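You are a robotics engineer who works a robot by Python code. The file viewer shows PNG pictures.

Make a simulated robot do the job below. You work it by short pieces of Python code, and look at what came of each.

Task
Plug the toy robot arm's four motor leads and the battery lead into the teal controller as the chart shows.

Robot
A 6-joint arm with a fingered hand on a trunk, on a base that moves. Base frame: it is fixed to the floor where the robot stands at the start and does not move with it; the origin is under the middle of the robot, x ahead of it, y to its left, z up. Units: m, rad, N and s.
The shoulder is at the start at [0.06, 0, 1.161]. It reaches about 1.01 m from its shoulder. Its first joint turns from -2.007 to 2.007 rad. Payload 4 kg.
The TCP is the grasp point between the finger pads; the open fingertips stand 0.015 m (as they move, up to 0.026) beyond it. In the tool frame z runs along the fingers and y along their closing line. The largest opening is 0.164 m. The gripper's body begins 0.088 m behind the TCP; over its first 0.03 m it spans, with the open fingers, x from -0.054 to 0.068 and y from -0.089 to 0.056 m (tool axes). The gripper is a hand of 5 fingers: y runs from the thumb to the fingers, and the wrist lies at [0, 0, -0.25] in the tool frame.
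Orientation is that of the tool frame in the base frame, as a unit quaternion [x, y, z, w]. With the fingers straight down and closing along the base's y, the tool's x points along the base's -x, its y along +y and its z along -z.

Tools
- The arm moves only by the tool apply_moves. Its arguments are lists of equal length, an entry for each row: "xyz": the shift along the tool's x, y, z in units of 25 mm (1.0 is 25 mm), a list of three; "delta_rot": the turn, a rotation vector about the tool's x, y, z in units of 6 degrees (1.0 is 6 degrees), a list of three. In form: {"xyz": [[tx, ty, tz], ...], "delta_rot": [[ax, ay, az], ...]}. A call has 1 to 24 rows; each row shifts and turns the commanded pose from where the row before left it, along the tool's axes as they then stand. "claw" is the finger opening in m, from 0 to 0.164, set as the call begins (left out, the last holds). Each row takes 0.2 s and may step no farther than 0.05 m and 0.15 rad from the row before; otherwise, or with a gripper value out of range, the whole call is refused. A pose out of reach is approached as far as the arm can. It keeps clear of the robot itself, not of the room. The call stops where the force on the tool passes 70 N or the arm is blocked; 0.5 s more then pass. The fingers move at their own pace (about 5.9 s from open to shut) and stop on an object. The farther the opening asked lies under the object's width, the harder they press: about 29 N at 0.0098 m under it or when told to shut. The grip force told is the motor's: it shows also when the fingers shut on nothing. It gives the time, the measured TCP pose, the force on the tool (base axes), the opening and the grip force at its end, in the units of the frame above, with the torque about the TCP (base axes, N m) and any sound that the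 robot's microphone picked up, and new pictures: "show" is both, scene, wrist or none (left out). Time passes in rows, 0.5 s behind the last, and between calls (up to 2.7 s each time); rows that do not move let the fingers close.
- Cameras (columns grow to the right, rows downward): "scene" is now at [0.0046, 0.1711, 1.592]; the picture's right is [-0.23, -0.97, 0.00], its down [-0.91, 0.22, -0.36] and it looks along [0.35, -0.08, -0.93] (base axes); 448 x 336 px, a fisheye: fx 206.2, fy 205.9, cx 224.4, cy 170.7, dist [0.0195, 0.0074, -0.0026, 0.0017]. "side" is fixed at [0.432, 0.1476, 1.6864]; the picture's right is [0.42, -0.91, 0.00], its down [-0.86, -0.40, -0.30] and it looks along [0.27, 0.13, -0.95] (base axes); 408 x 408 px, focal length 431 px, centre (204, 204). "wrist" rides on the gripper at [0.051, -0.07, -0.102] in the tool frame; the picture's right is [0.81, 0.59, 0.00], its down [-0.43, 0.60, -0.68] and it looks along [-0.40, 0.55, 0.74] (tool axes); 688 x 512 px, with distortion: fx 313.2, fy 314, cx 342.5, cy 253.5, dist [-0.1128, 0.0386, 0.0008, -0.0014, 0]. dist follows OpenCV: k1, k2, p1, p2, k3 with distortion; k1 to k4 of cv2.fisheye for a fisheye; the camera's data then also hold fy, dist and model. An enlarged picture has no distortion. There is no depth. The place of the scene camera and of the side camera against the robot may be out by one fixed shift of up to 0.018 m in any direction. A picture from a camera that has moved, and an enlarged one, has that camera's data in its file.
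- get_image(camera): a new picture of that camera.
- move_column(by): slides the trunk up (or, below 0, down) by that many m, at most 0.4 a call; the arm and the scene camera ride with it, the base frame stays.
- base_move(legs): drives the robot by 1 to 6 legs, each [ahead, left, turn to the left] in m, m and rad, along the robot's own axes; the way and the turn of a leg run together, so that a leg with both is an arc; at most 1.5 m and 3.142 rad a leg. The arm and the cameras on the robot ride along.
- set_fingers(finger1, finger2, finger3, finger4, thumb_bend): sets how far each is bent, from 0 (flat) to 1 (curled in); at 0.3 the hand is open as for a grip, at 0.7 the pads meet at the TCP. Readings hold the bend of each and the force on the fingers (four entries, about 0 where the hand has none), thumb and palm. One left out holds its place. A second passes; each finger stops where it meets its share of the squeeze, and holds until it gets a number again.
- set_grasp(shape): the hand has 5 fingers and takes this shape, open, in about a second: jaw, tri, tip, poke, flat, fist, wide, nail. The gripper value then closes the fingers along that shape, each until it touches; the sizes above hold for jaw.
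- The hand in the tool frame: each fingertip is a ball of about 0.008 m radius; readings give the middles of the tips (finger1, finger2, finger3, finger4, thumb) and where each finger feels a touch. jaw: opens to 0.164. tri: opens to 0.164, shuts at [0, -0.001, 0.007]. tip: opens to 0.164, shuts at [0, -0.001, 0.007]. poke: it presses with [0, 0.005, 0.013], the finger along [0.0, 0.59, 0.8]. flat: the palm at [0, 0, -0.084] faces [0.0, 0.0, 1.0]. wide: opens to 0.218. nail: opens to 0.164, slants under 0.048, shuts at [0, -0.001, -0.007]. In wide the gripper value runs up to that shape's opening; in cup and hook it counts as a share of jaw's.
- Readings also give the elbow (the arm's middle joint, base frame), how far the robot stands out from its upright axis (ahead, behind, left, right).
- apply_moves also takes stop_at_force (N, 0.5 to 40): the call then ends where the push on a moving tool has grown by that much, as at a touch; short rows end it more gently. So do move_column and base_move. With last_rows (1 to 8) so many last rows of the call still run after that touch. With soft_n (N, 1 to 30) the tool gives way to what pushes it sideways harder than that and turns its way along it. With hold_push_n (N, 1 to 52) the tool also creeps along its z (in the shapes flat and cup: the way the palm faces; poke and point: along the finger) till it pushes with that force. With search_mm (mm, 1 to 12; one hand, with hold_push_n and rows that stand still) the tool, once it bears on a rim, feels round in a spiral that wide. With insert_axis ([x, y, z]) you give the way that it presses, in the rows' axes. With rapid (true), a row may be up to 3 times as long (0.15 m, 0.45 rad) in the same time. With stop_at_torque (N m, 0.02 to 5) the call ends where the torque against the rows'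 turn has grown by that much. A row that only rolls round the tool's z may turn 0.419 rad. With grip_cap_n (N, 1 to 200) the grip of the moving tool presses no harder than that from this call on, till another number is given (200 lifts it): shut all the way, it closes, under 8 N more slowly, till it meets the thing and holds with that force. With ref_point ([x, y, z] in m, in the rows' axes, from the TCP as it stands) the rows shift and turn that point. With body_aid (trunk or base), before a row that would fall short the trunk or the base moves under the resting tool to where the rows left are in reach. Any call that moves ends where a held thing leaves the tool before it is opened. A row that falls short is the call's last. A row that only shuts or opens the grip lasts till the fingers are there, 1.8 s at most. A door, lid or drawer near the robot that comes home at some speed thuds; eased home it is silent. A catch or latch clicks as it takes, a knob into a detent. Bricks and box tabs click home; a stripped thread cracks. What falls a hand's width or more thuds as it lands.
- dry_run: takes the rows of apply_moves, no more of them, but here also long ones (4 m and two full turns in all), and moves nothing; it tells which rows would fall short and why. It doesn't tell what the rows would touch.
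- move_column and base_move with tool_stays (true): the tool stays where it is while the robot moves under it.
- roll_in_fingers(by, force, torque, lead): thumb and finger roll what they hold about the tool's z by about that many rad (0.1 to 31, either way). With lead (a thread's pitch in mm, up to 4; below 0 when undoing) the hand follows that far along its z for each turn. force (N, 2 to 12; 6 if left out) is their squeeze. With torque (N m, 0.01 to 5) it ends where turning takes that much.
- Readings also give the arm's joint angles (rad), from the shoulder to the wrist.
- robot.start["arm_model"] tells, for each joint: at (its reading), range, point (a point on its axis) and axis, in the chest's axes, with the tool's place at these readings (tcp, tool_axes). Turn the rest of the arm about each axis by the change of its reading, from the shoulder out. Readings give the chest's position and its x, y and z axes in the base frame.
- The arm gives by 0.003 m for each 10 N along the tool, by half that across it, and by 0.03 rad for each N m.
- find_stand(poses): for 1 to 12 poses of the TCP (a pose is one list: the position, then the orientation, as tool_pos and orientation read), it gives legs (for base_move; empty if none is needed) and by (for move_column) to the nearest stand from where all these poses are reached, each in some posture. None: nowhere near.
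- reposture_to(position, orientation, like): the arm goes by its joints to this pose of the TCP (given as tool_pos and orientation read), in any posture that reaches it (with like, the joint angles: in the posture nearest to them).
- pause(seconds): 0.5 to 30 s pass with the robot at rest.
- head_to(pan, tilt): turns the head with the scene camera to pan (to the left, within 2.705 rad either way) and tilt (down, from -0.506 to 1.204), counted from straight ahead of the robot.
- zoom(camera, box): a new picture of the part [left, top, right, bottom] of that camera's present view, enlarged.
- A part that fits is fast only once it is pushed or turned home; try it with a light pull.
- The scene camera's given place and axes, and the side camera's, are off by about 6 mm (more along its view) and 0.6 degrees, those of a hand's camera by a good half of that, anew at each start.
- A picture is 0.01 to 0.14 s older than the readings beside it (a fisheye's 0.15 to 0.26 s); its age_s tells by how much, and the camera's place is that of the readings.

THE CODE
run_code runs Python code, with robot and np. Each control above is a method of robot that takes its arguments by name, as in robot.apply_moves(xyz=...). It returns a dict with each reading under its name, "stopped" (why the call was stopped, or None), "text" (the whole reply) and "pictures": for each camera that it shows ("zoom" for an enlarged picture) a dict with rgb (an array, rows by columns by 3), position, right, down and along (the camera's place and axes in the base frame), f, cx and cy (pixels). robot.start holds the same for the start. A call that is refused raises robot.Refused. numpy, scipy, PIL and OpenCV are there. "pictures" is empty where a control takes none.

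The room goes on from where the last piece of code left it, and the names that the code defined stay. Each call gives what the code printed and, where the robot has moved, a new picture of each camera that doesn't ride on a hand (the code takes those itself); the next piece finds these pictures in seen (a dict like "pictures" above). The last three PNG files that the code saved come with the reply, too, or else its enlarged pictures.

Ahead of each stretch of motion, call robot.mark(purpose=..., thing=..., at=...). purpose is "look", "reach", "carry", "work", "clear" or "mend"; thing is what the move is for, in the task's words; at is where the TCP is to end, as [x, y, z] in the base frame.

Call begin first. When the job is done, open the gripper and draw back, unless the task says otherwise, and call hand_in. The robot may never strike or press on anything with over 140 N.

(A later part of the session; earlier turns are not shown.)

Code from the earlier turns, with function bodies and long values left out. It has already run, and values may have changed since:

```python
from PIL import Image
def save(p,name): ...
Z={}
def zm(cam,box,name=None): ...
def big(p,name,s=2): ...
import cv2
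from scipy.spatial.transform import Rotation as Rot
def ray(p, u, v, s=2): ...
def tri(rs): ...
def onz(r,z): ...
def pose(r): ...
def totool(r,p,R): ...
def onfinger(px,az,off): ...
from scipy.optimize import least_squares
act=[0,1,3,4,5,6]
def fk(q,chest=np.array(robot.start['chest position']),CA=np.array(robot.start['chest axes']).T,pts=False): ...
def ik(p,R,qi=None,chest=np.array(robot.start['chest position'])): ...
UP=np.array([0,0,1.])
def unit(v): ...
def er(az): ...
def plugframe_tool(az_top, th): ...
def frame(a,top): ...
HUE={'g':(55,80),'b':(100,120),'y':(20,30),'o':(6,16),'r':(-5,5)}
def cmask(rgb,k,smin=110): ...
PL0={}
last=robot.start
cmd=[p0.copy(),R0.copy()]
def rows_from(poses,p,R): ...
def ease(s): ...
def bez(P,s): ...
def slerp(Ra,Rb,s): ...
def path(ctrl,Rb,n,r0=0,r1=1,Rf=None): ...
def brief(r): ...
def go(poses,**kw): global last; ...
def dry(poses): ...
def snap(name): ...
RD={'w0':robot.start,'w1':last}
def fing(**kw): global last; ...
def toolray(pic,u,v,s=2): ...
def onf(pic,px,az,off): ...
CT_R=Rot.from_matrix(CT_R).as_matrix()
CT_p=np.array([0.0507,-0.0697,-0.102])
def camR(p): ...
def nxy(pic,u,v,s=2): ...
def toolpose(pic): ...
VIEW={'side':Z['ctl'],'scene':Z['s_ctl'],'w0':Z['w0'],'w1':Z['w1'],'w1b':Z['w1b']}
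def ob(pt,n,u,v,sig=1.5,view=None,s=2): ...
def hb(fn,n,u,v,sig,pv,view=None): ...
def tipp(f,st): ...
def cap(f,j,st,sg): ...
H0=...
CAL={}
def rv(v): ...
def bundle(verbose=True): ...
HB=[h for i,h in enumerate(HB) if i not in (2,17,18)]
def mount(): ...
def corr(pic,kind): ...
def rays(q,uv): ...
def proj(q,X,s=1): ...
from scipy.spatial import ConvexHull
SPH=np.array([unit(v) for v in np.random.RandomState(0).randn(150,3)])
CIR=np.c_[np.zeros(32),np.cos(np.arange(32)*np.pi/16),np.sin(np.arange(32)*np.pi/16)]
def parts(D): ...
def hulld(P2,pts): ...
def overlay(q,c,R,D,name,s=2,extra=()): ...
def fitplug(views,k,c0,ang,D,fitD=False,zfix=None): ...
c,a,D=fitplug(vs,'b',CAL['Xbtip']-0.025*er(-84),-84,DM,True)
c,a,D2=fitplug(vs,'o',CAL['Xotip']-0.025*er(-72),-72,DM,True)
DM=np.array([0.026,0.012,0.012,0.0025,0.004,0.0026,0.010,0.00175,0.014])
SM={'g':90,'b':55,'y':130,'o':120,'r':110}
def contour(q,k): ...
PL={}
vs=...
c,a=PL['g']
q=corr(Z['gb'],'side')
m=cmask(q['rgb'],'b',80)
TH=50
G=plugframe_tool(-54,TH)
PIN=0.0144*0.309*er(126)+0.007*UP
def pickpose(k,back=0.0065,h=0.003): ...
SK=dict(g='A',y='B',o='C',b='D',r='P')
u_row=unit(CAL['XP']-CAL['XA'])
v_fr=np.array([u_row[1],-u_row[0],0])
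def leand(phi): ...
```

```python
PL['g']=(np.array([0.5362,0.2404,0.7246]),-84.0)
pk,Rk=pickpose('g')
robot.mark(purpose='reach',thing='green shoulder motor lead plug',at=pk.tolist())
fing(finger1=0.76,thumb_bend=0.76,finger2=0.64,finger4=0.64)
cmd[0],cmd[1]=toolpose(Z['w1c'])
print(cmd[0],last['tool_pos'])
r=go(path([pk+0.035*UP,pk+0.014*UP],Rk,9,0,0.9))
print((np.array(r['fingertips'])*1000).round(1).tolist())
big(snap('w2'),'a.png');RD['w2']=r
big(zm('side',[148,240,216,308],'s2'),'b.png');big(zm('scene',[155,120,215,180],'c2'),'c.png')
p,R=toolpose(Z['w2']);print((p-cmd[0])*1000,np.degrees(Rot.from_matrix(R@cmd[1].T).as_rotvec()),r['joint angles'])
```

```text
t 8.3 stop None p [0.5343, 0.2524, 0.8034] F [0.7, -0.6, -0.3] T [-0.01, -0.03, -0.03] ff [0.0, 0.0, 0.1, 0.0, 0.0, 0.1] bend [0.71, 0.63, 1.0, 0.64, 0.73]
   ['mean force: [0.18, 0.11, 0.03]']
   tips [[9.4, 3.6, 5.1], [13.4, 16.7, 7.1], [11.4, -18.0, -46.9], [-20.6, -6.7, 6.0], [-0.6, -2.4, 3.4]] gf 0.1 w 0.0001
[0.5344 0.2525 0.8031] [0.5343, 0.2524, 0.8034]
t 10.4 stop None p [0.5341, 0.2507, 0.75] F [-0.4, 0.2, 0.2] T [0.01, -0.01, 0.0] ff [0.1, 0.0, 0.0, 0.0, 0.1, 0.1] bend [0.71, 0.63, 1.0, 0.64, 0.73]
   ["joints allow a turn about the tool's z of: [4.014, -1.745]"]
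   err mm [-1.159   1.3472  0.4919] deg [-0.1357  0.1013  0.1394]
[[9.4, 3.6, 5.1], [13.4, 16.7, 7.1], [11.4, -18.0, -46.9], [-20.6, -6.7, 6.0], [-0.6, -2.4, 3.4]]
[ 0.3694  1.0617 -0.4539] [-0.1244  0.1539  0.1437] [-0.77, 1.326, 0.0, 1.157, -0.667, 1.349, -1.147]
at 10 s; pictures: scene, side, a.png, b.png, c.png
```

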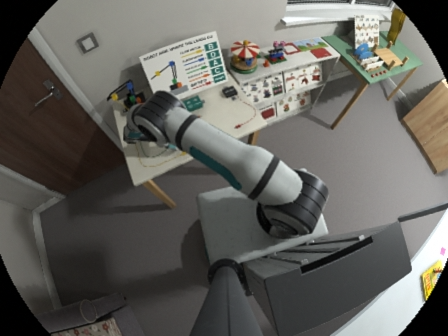

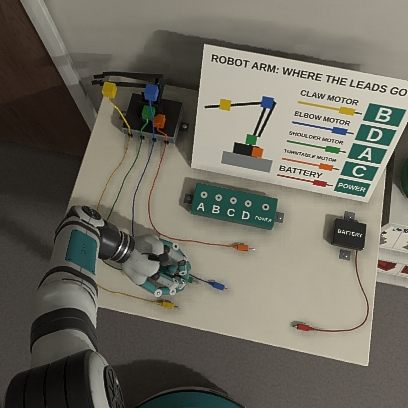

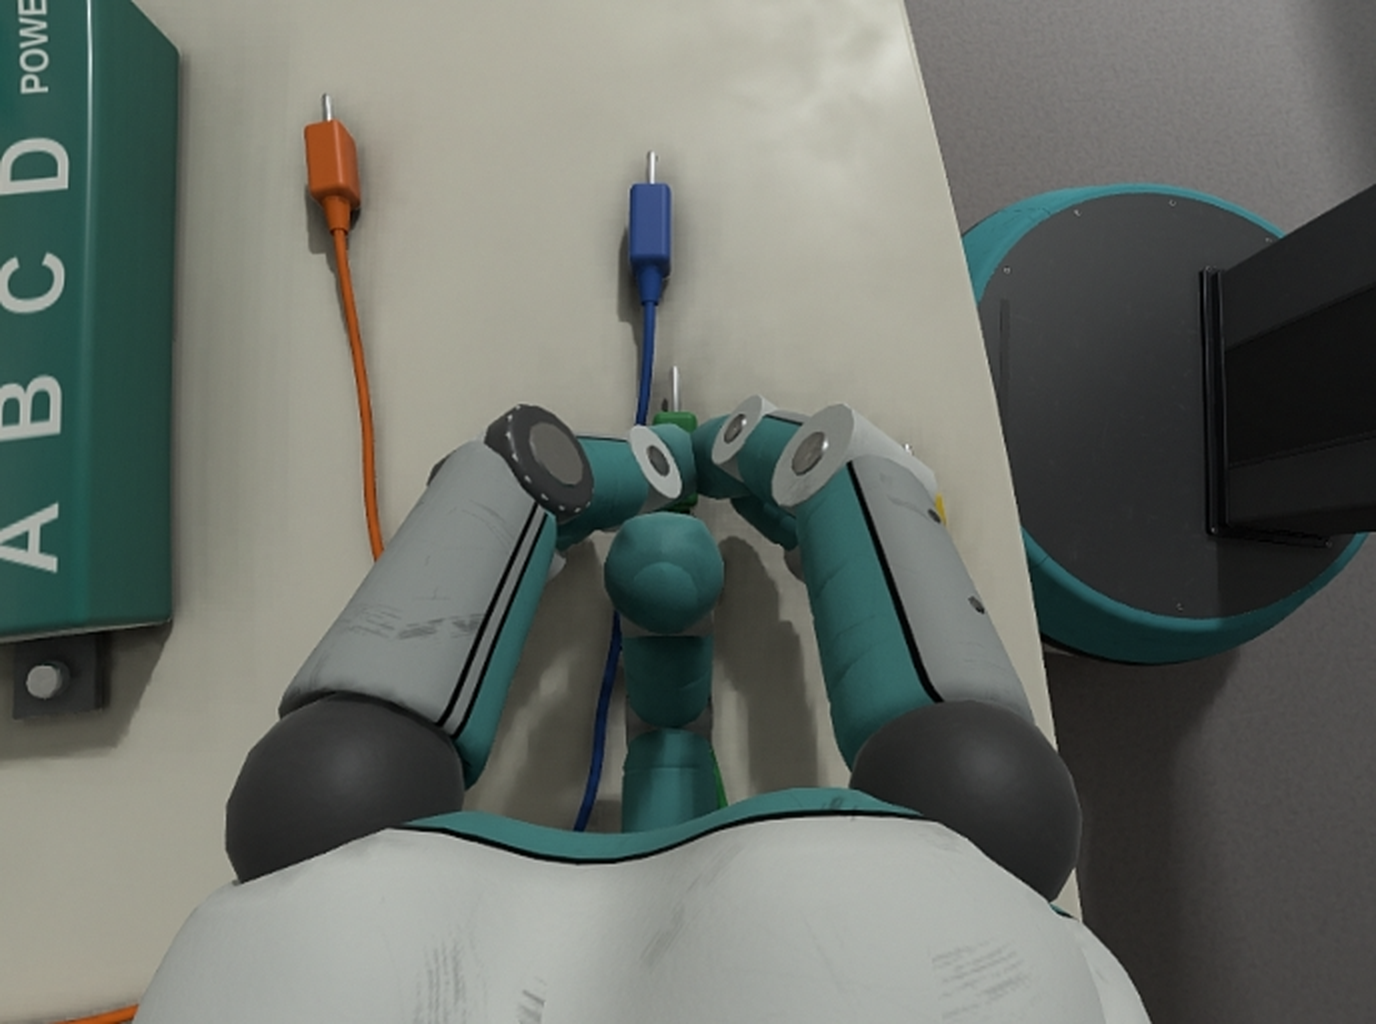

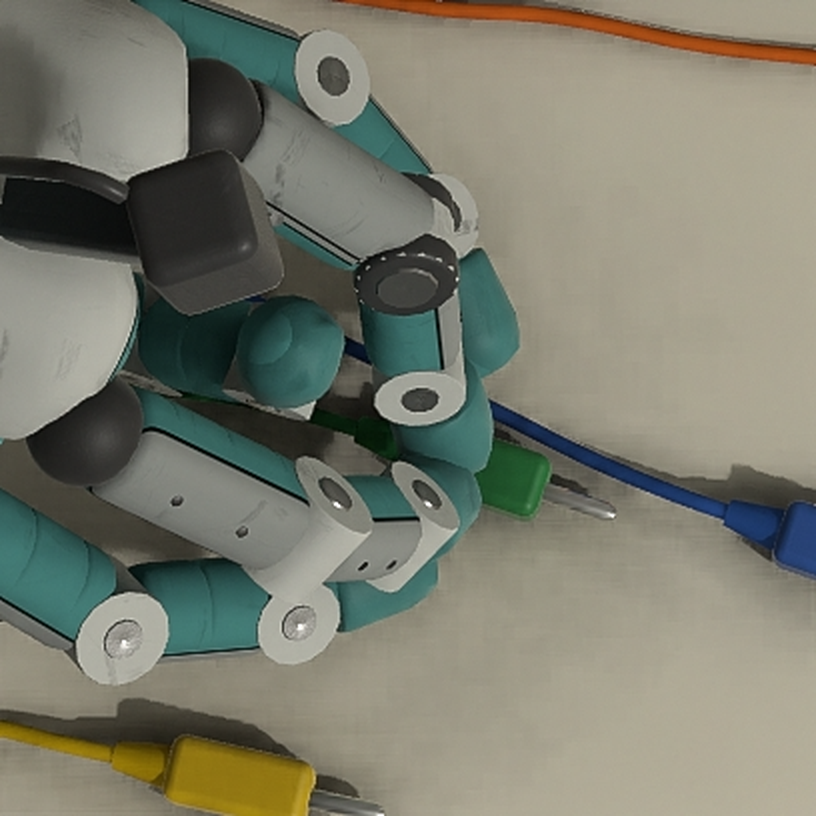

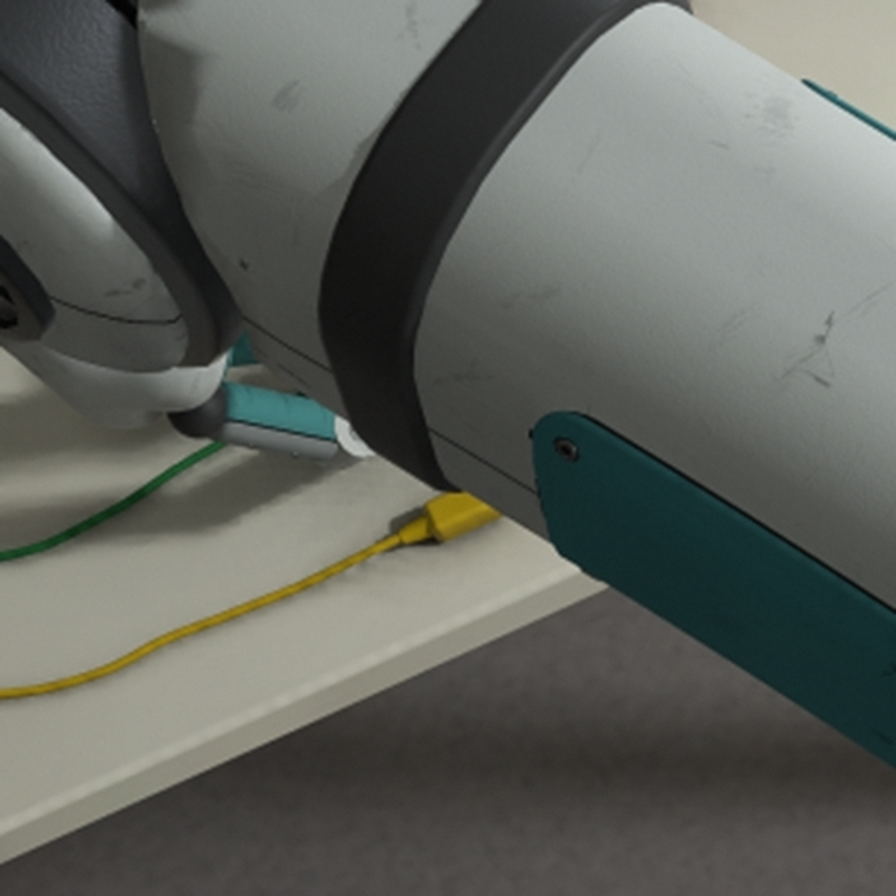

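```python
big(zm('wrist',[270,60,400,230],'w2_bg'),'b.png');big(zm('wrist',[105,35,220,120],'w2_o'),'c.png')
fing(finger1=0.67,thumb_bend=0.67)
q=corr(zm('wrist',[260,165,420,285],'w2_g'),'w')
c,a=PL['g'];overlay(q,c,frame(er(a),UP),DM,'a.png')
p,R=toolpose(Z['w2_g']);print(p,last['tool_pos'],cmd[0])
print(((p+np.array(last['fingertips'])@R.T-c)@frame(er(a),UP)*1000).round(1))
```

```text
t 11.3 stop None p [0.5342, 0.2507, 0.7502] F [-0.8, 0.2, -0.4] T [-0.01, -0.04, 0.0] ff [0.0, 0.1, 0.1, 0.0, 0.1, 0.1] bend [0.67, 0.64, 1.0, 0.64, 0.67]
   ['mean force: [0.11, -0.08, 0.18]']
   tips [[13.4, -3.9, 6.8], [13.4, 16.7, 7.1], [11.4, -18.0, -46.9], [-20.6, -6.7, 6.0], [-0.7, -13.7, 6.7]] gf 0.1 w 0.0017
[0.5357 0.2504 0.7492] [0.5342, 0.2507, 0.7502] [0.5353 0.2494 0.7495]
[[  2.3  -7.9  28.8]
 [ -8.1 -20.1  15.8]
 [-32.3   2.   71. ]
 [ -9.7  21.2  15.6]
 [  2.    9.2  28.5]]
at 11 s; pictures: scene, side, b.png, c.png, a.png
```

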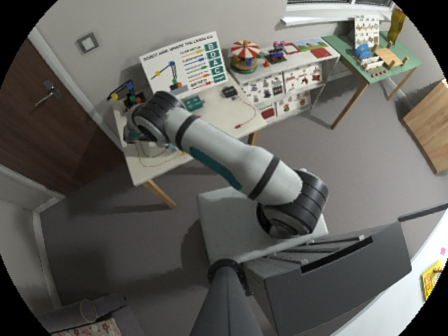

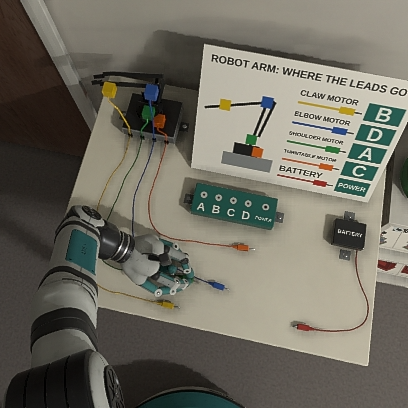

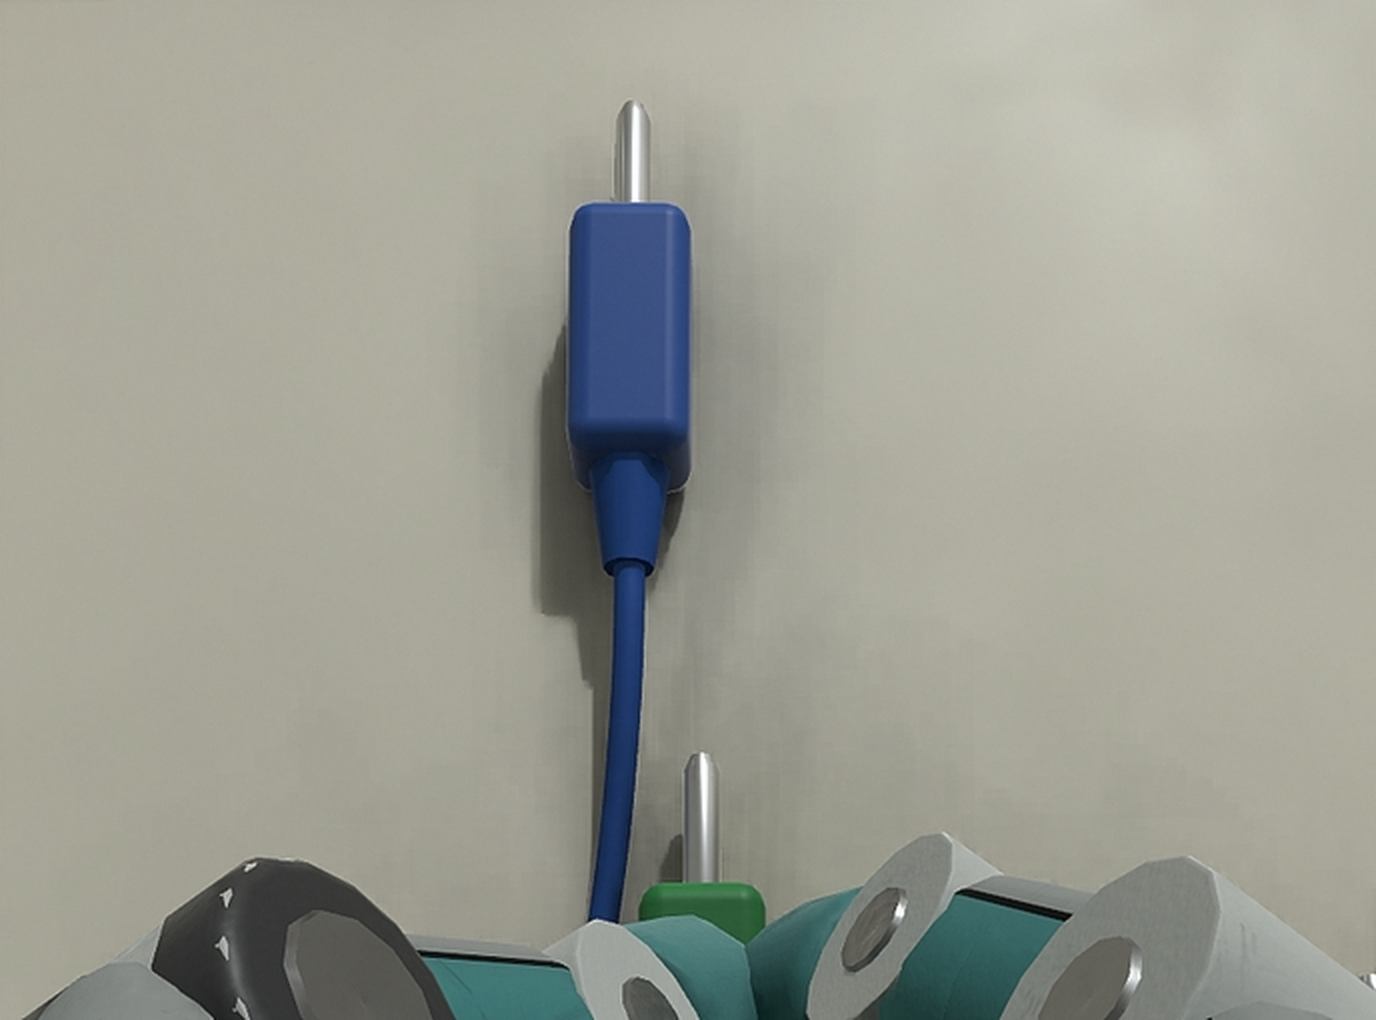

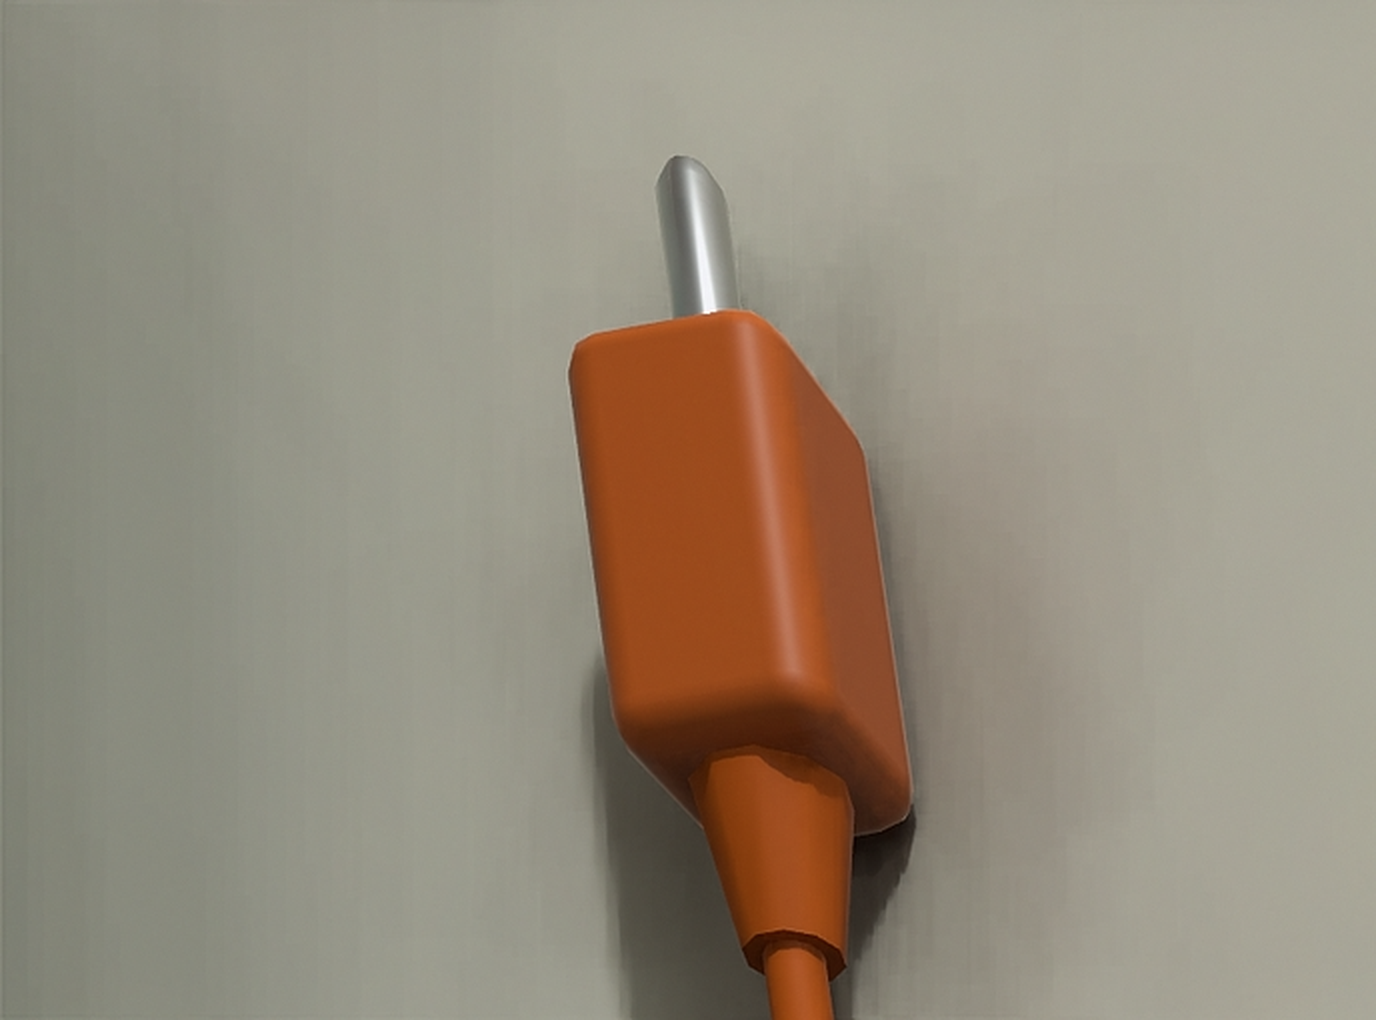

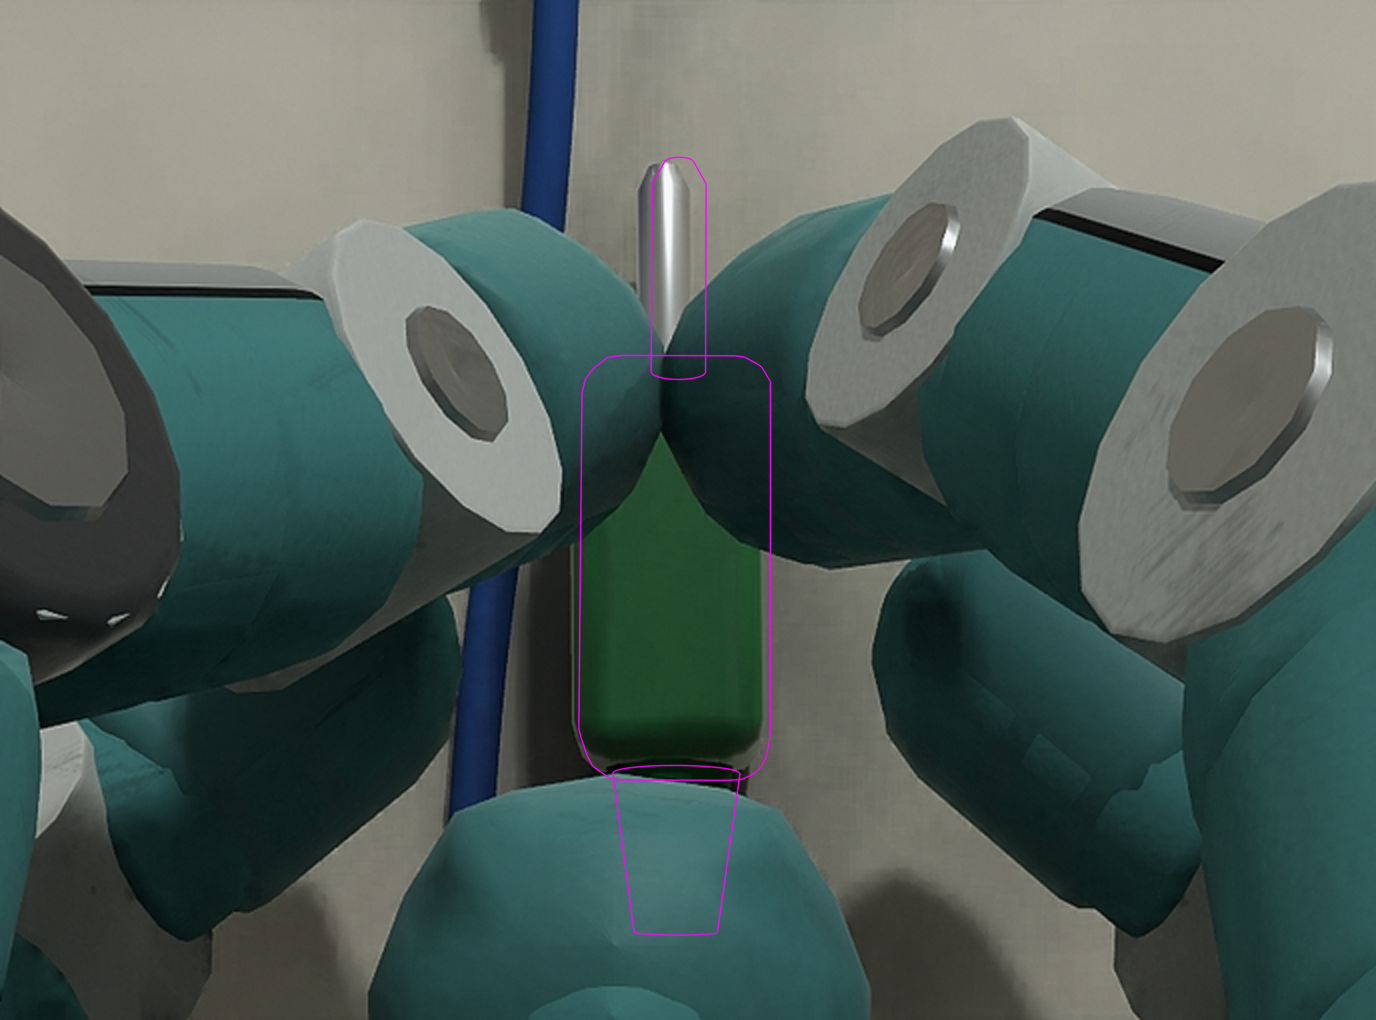

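```python
VIEW['w2']=Z['w2']
ob('btip','w2_bg',633,104,3,'w2');ob('gtip','w2_bg',702,755,3,'w2');ob('otip','w2_o',680,165,5,'w2')
def line(d,steps):
    d=np.array(d,float);cs=np.cumsum(steps)/np.sum(steps)
    return [(cmd[0]+d*s,cmd[1].copy()) for s in cs]
a=PL['g'][1]
P=[(cmd[0]+0.0012*er(a)*min(1,d/0.008)-d*UP,cmd[1]) for d in (0.004,0.008,0.0105,0.012,0.013,0.014,0.015,0.016,0.017)]
r=go(P,stop_at_force=2)
print((np.array(r['fingertips'])*1000).round(1).tolist())
q=corr(zm('wrist',[260,165,420,285],'w3_g'),'w')
c,a=PL['g'];overlay(q,c,frame(er(a),UP),DM,'a.png')
p,R=toolpose(Z['w3_g']);print(p,last['tool_pos'],cmd[0])
print(((p+np.array(last['fingertips'])@R.T-c)@frame(er(a),UP)*1000).round(1))
big(zm('side',[148,240,216,308],'s3'),'b.png')
```

```text
t 13.2 stop stopped in row 7: the force on the tool changed by as much as was asked; the commanded pose now lies on the row's line, as far along as the tool got p [0.5353, 0.2475, 0.7383] F [1.0, 0.0, 3.5] T [-0.03, 0.0, -0.01] ff [0.0, 1.5, 0.0, 1.8, 0.0, 0.0] bend [0.67, 0.65, 1.0, 0.64, 0.67]
   ['touch: [-, [0.0048, 0.0184, 0.015], -, [-0.0193, -0.0017, 0.0155], -]', "joints allow a turn about the tool's z of: [4.014, -1.745]", "stopped in row 7: the force on the tool changed by as much as was asked; the commanded pose now lies on the row's line, as far along as the tool got"]
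   err mm [0. 0. 0.] deg [0. 0. 0.]
[[13.4, -3.9, 6.8], [10.6, 15.8, 5.8], [11.4, -18.0, -46.9], [-18.6, -6.1, 6.9], [-0.7, -13.7, 6.7]]
[0.5365 0.2479 0.7377] [0.5353, 0.2475, 0.7383] [0.5353 0.2475 0.7383]
[[  4.8  -7.4  17.2]
 [ -7.2 -16.8   4.3]
 [-29.8   2.5  59.4]
 [ -6.   19.7   4. ]
 [  4.5   9.7  17. ]]
at 13 s; pictures: scene, side, a.png, b.png
```

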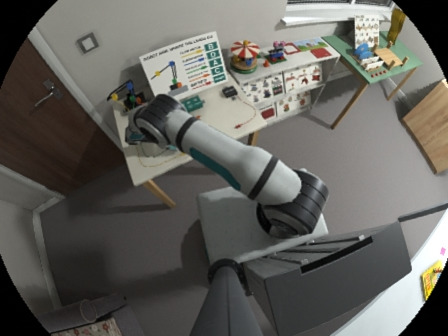

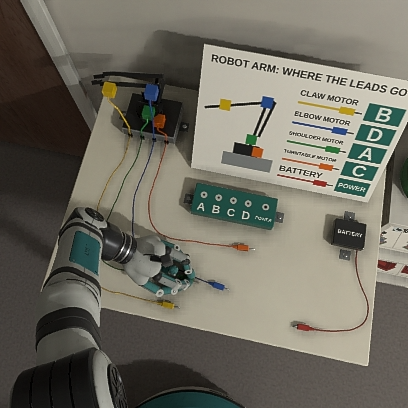

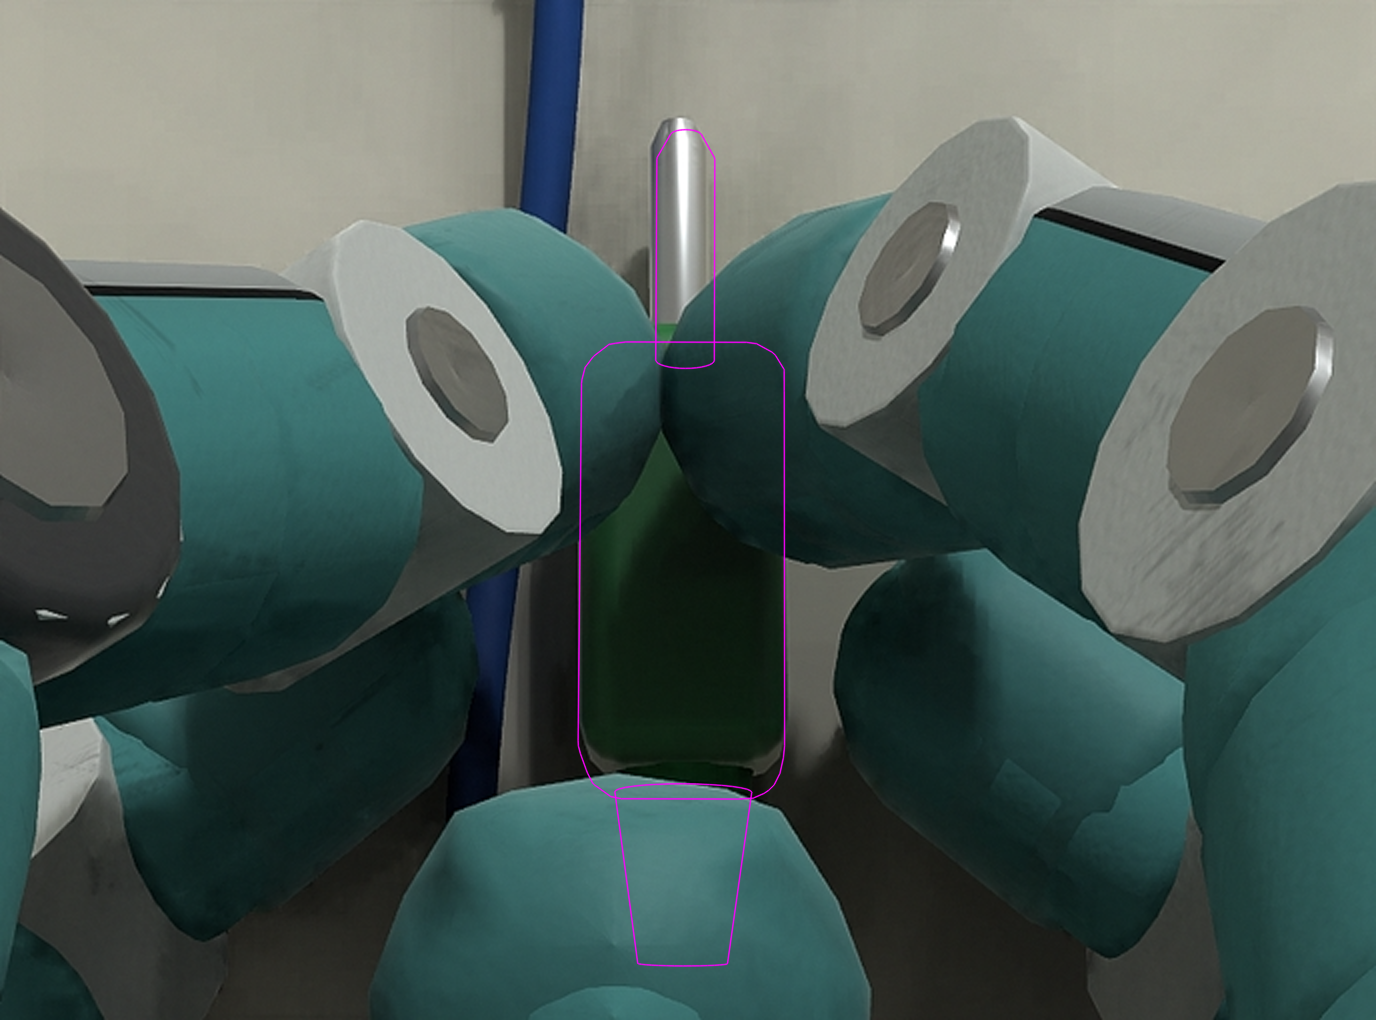

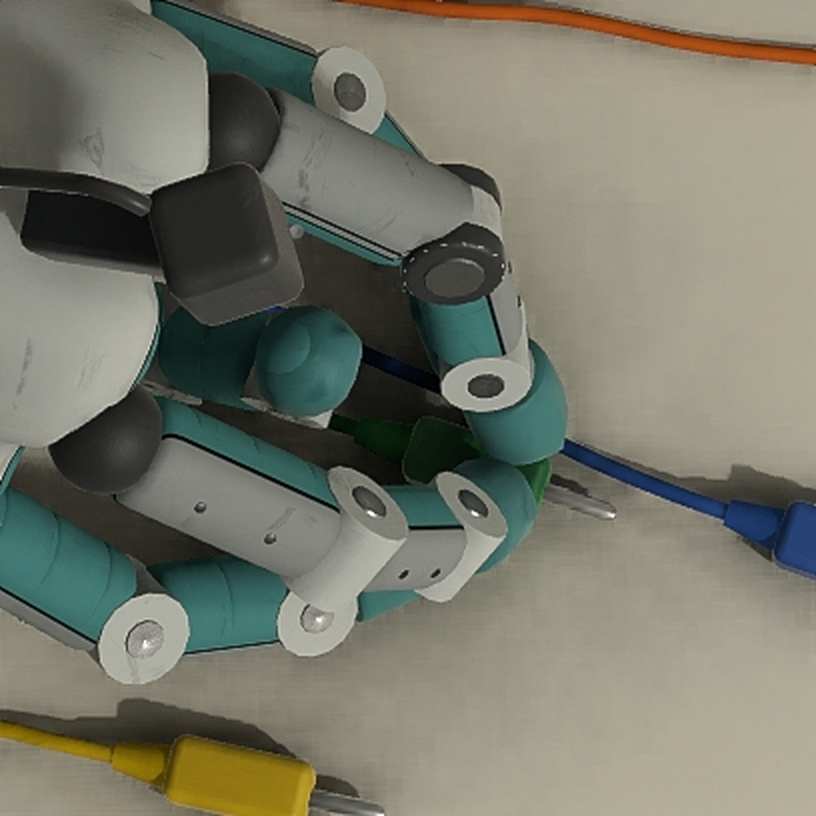

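```python
r=fing(finger2=0.73,finger4=0.73)
q=corr(zm('wrist',[260,165,420,285],'w4_g'),'w')
c,a=PL['g'];overlay(q,c,frame(er(a),UP),DM,'a.png')
def tipsG(r): return ((np.array(r['fingertips'])-PIN)@G*1000).round(1)
print(tipsG(r))
big(zm('side',[148,240,216,308],'s4'),'b.png')
```

```text
t 14.2 stop None p [0.5349, 0.2485, 0.7369] F [0.3, 1.4, 0.6] T [0.02, -0.02, 0.0] ff [0.1, 2.6, 0.1, 3.1, 0.0, 0.0] bend [0.67, 0.67, 1.0, 0.67, 0.67]
   ['mean force: [0.24, 0.37, 1.29]', 'touch: [-, [0.0049, 0.0054, 0.0086], -, [-0.01, -0.0009, 0.0106], -]']
   tips [[13.7, -4.0, 7.7], [8.9, 10.5, 7.6], [11.4, -18.0, -46.9], [-12.7, -5.2, 7.8], [-0.7, -13.7, 6.7]] gf 2.7 w 0.0016
[[ 10.7  -8.7  11.6]
 [  1.2 -13.4   0.5]
 [-24.8   1.4  54.3]
 [  1.4  13.3   0.4]
 [  9.5   8.6  11.8]]
at 14 s; pictures: scene, side, a.png, b.png
```

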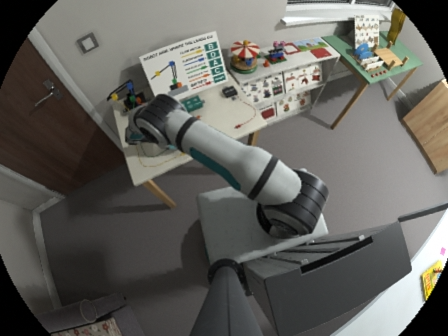

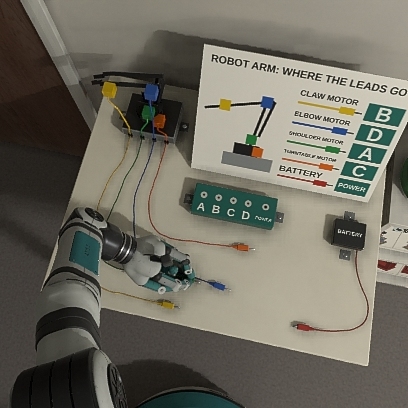

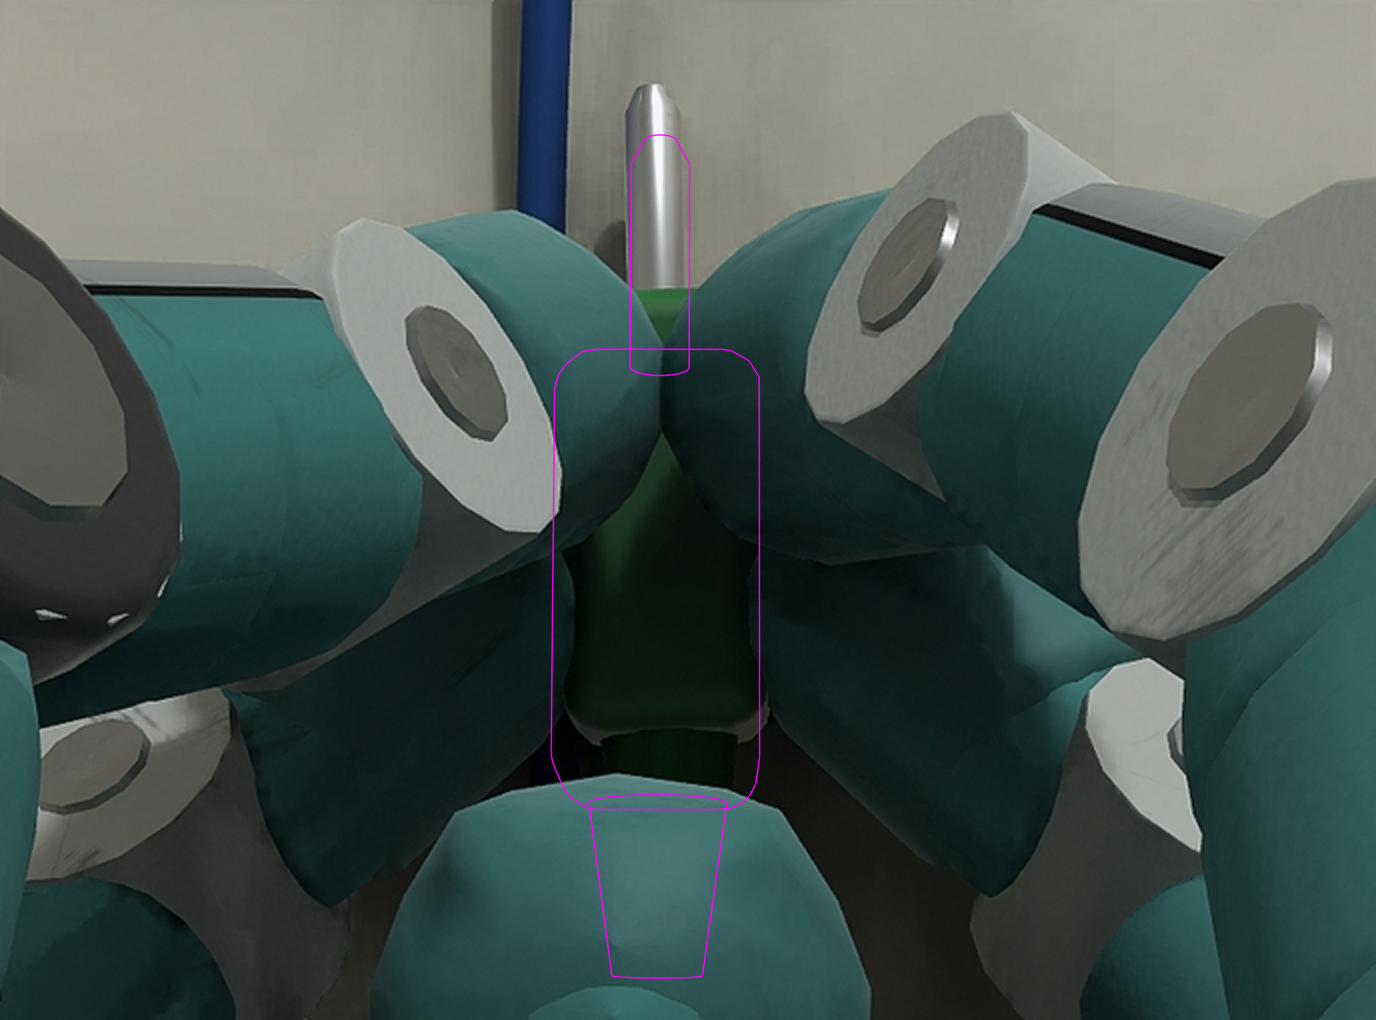

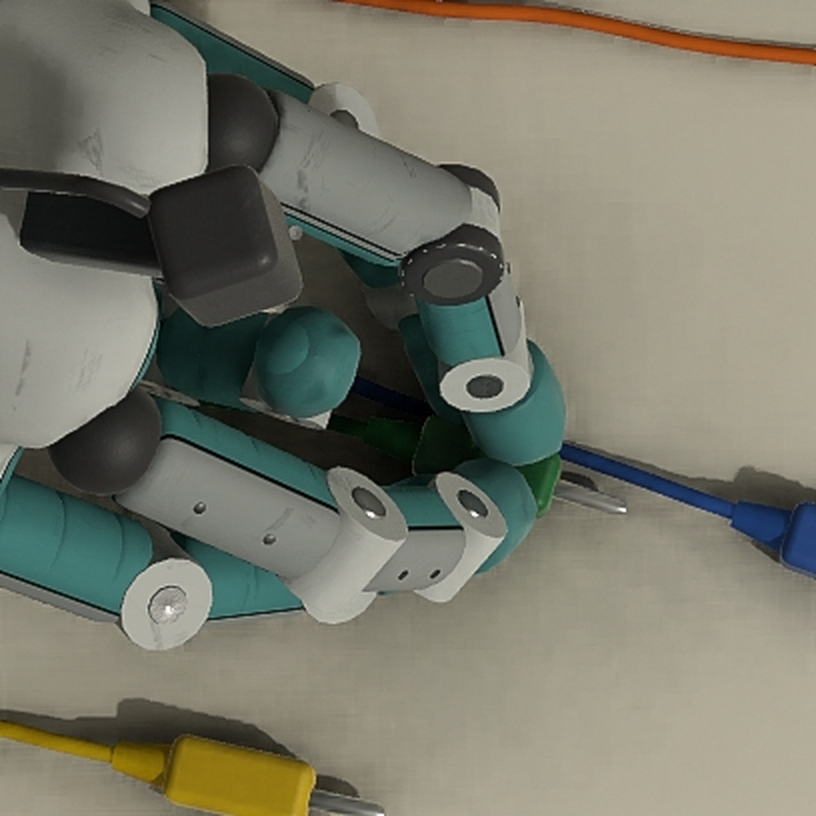

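```python
def sync():
    w=robot.get_image(camera='wrist')['pictures']['wrist'];p,R=toolpose(w)
    cmd[0],cmd[1]=(p+np.array(last['tool_pos']))/2,R
    return w
sync()
robot.mark(purpose='carry',thing='green shoulder motor lead plug',at=(CAL['XA']+0.03*UP).tolist())
r=go(line(0.035*UP,[1,2,3,3,2]))
print(tipsG(r))
big(zm('wrist',[260,165,420,285],'w5_g'),'a.png');big(zm('side',[148,240,238,330],'s5'),'b.png');big(snap('w5'),'c.png')
```

```text
t 15.7 stop None p [0.5354, 0.2483, 0.7727] F [0.9, 0.5, -0.5] T [0.05, -0.04, -0.01] ff [0.0, 3.0, 0.1, 2.7, 0.0, 0.0] bend [0.67, 0.67, 1.0, 0.67, 0.67]
   ['touch: [-, [0.0036, 0.0056, 0.0084], -, [-0.0076, -0.0001, 0.0077], -]', "joints allow a turn about the tool's z of: [4.014, -1.745]"]
   err mm [0.3763 0.5393 1.005 ] deg [ 0.1081 -0.0763  0.165 ]
[[ 10.7  -8.7  11.6]
 [  1.5 -12.3   0.9]
 [-24.8   1.4  54.3]
 [  1.4  13.3   0.4]
 [  9.5   8.6  11.8]]
at 16 s; pictures: scene, side, a.png, b.png, c.png
```

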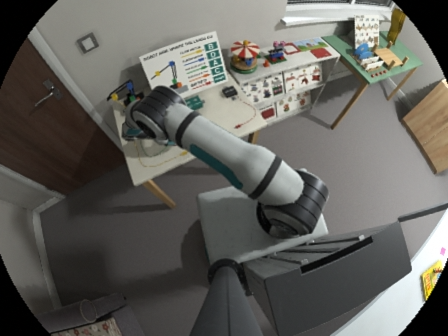

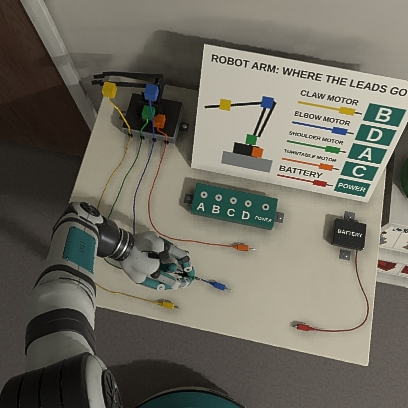

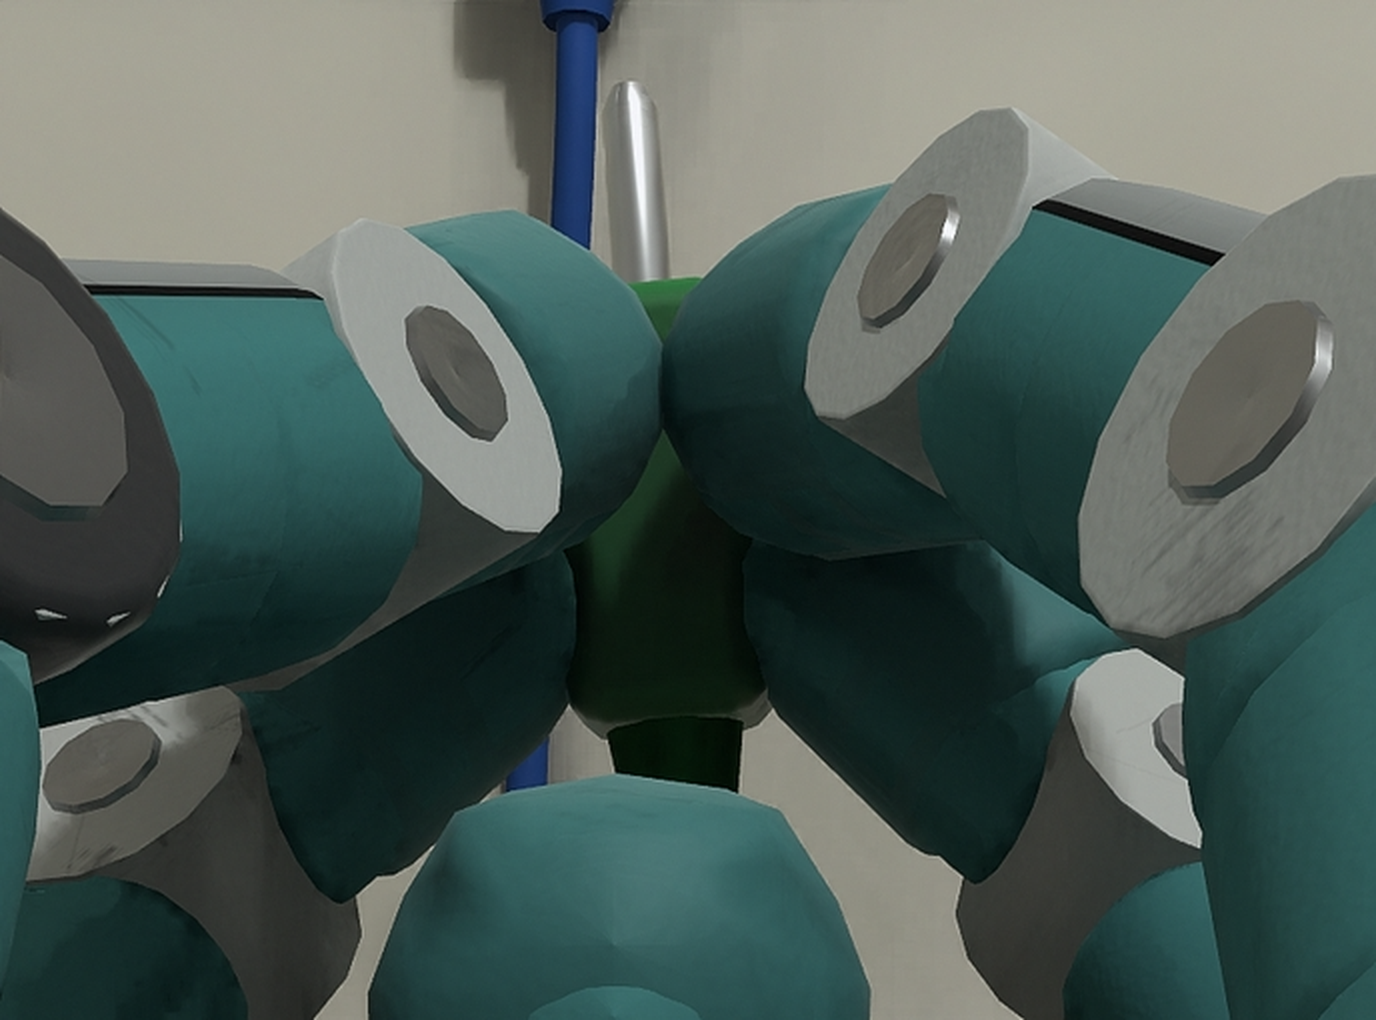

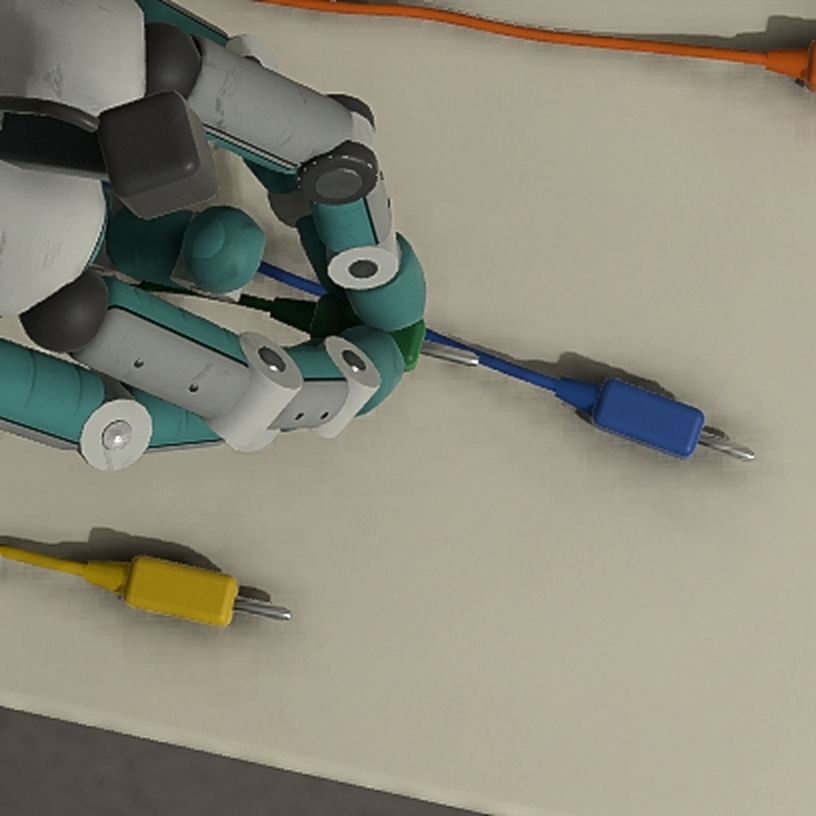

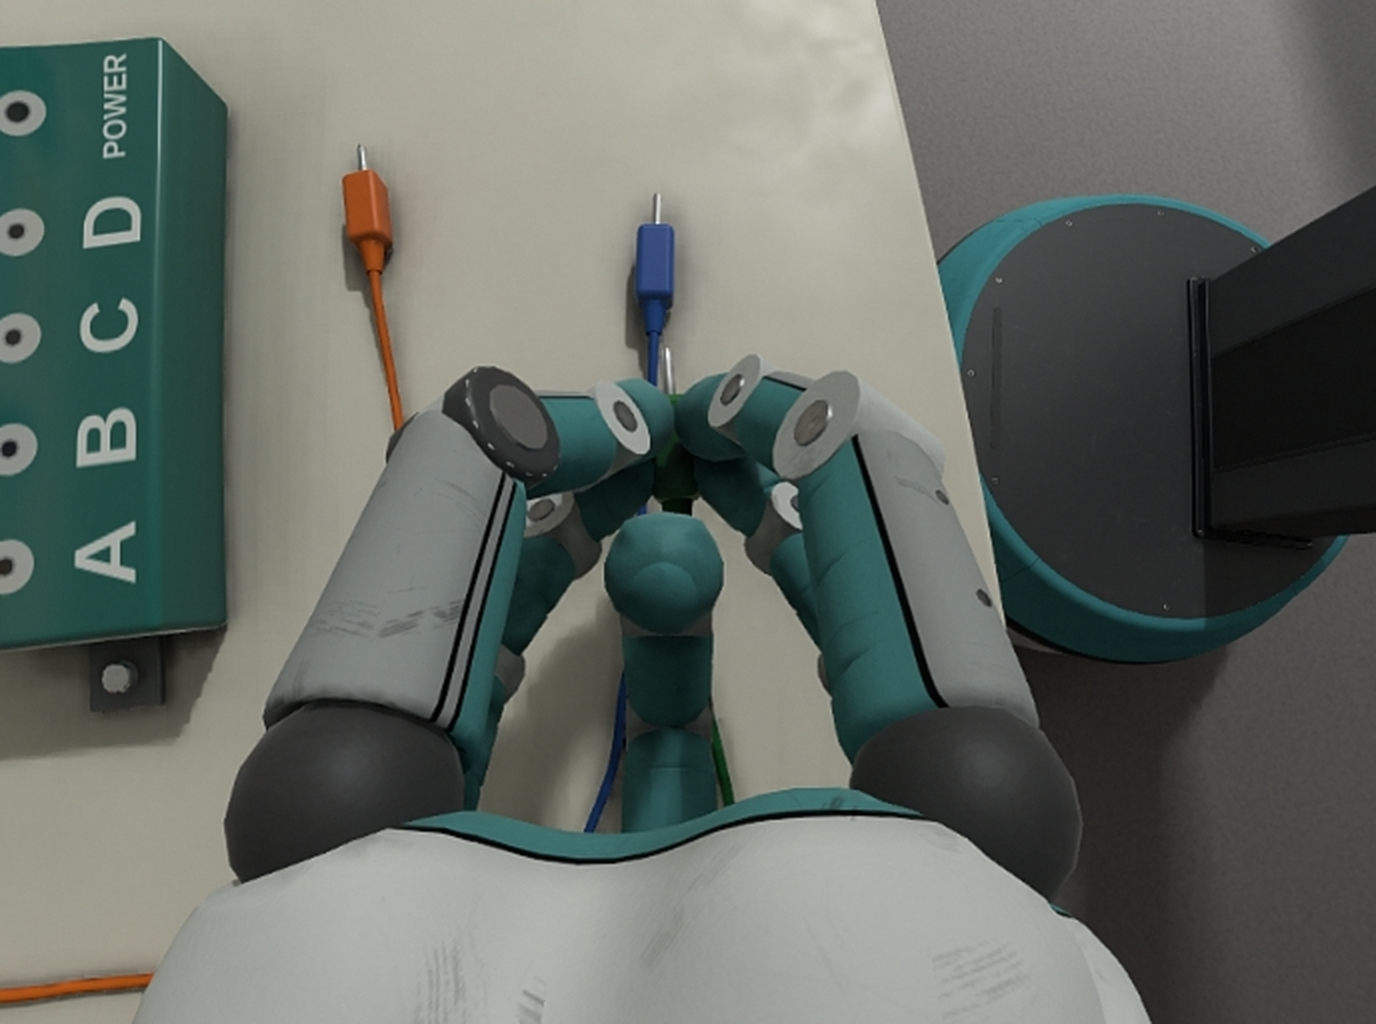

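```python
VIEW['w5']=Z['w5']
for k,px in dict(P=(17,111),D=(16,230),C=(12,336),B=(9,448),A=(4,566)).items(): ob(k,'w5',*px,2,'w5')
ob('otip','w5',361,147,1.5,'w5')
r=fing(finger2=0.78,finger4=0.78)
print(tipsG(r))
big(zm('wrist',[260,165,420,285],'w6_g'),'a.png');big(zm('side',[148,240,216,308],'s6'),'b.png')
```

```text
t 16.6 stop None p [0.5354, 0.2484, 0.7724] F [-0.4, -0.1, -0.2] T [0.01, -0.01, -0.01] ff [0.1, 9.0, 0.0, 8.8, 0.1, 0.1] bend [0.67, 0.68, 1.0, 0.68, 0.67]
   ['mean force: [-0.2, 0.13, 0.14]', 'touch: [-, [0.004, 0.005, 0.0072], -, [-0.0059, -0.0024, 0.0068], -]']
   tips [[13.9, -5.1, 6.7], [8.0, 8.6, 7.5], [11.4, -18.0, -46.9], [-11.6, -4.8, 6.9], [-0.7, -13.7, 6.7]] gf 9.0 w 0.0017
[[ 10.5  -8.2  13. ]
 [  1.8 -11.5   1.4]
 [-24.8   1.4  54.3]
 [  0.9  12.2   1.2]
 [  9.5   8.6  11.8]]
at 17 s; pictures: scene, side, a.png, b.png
```

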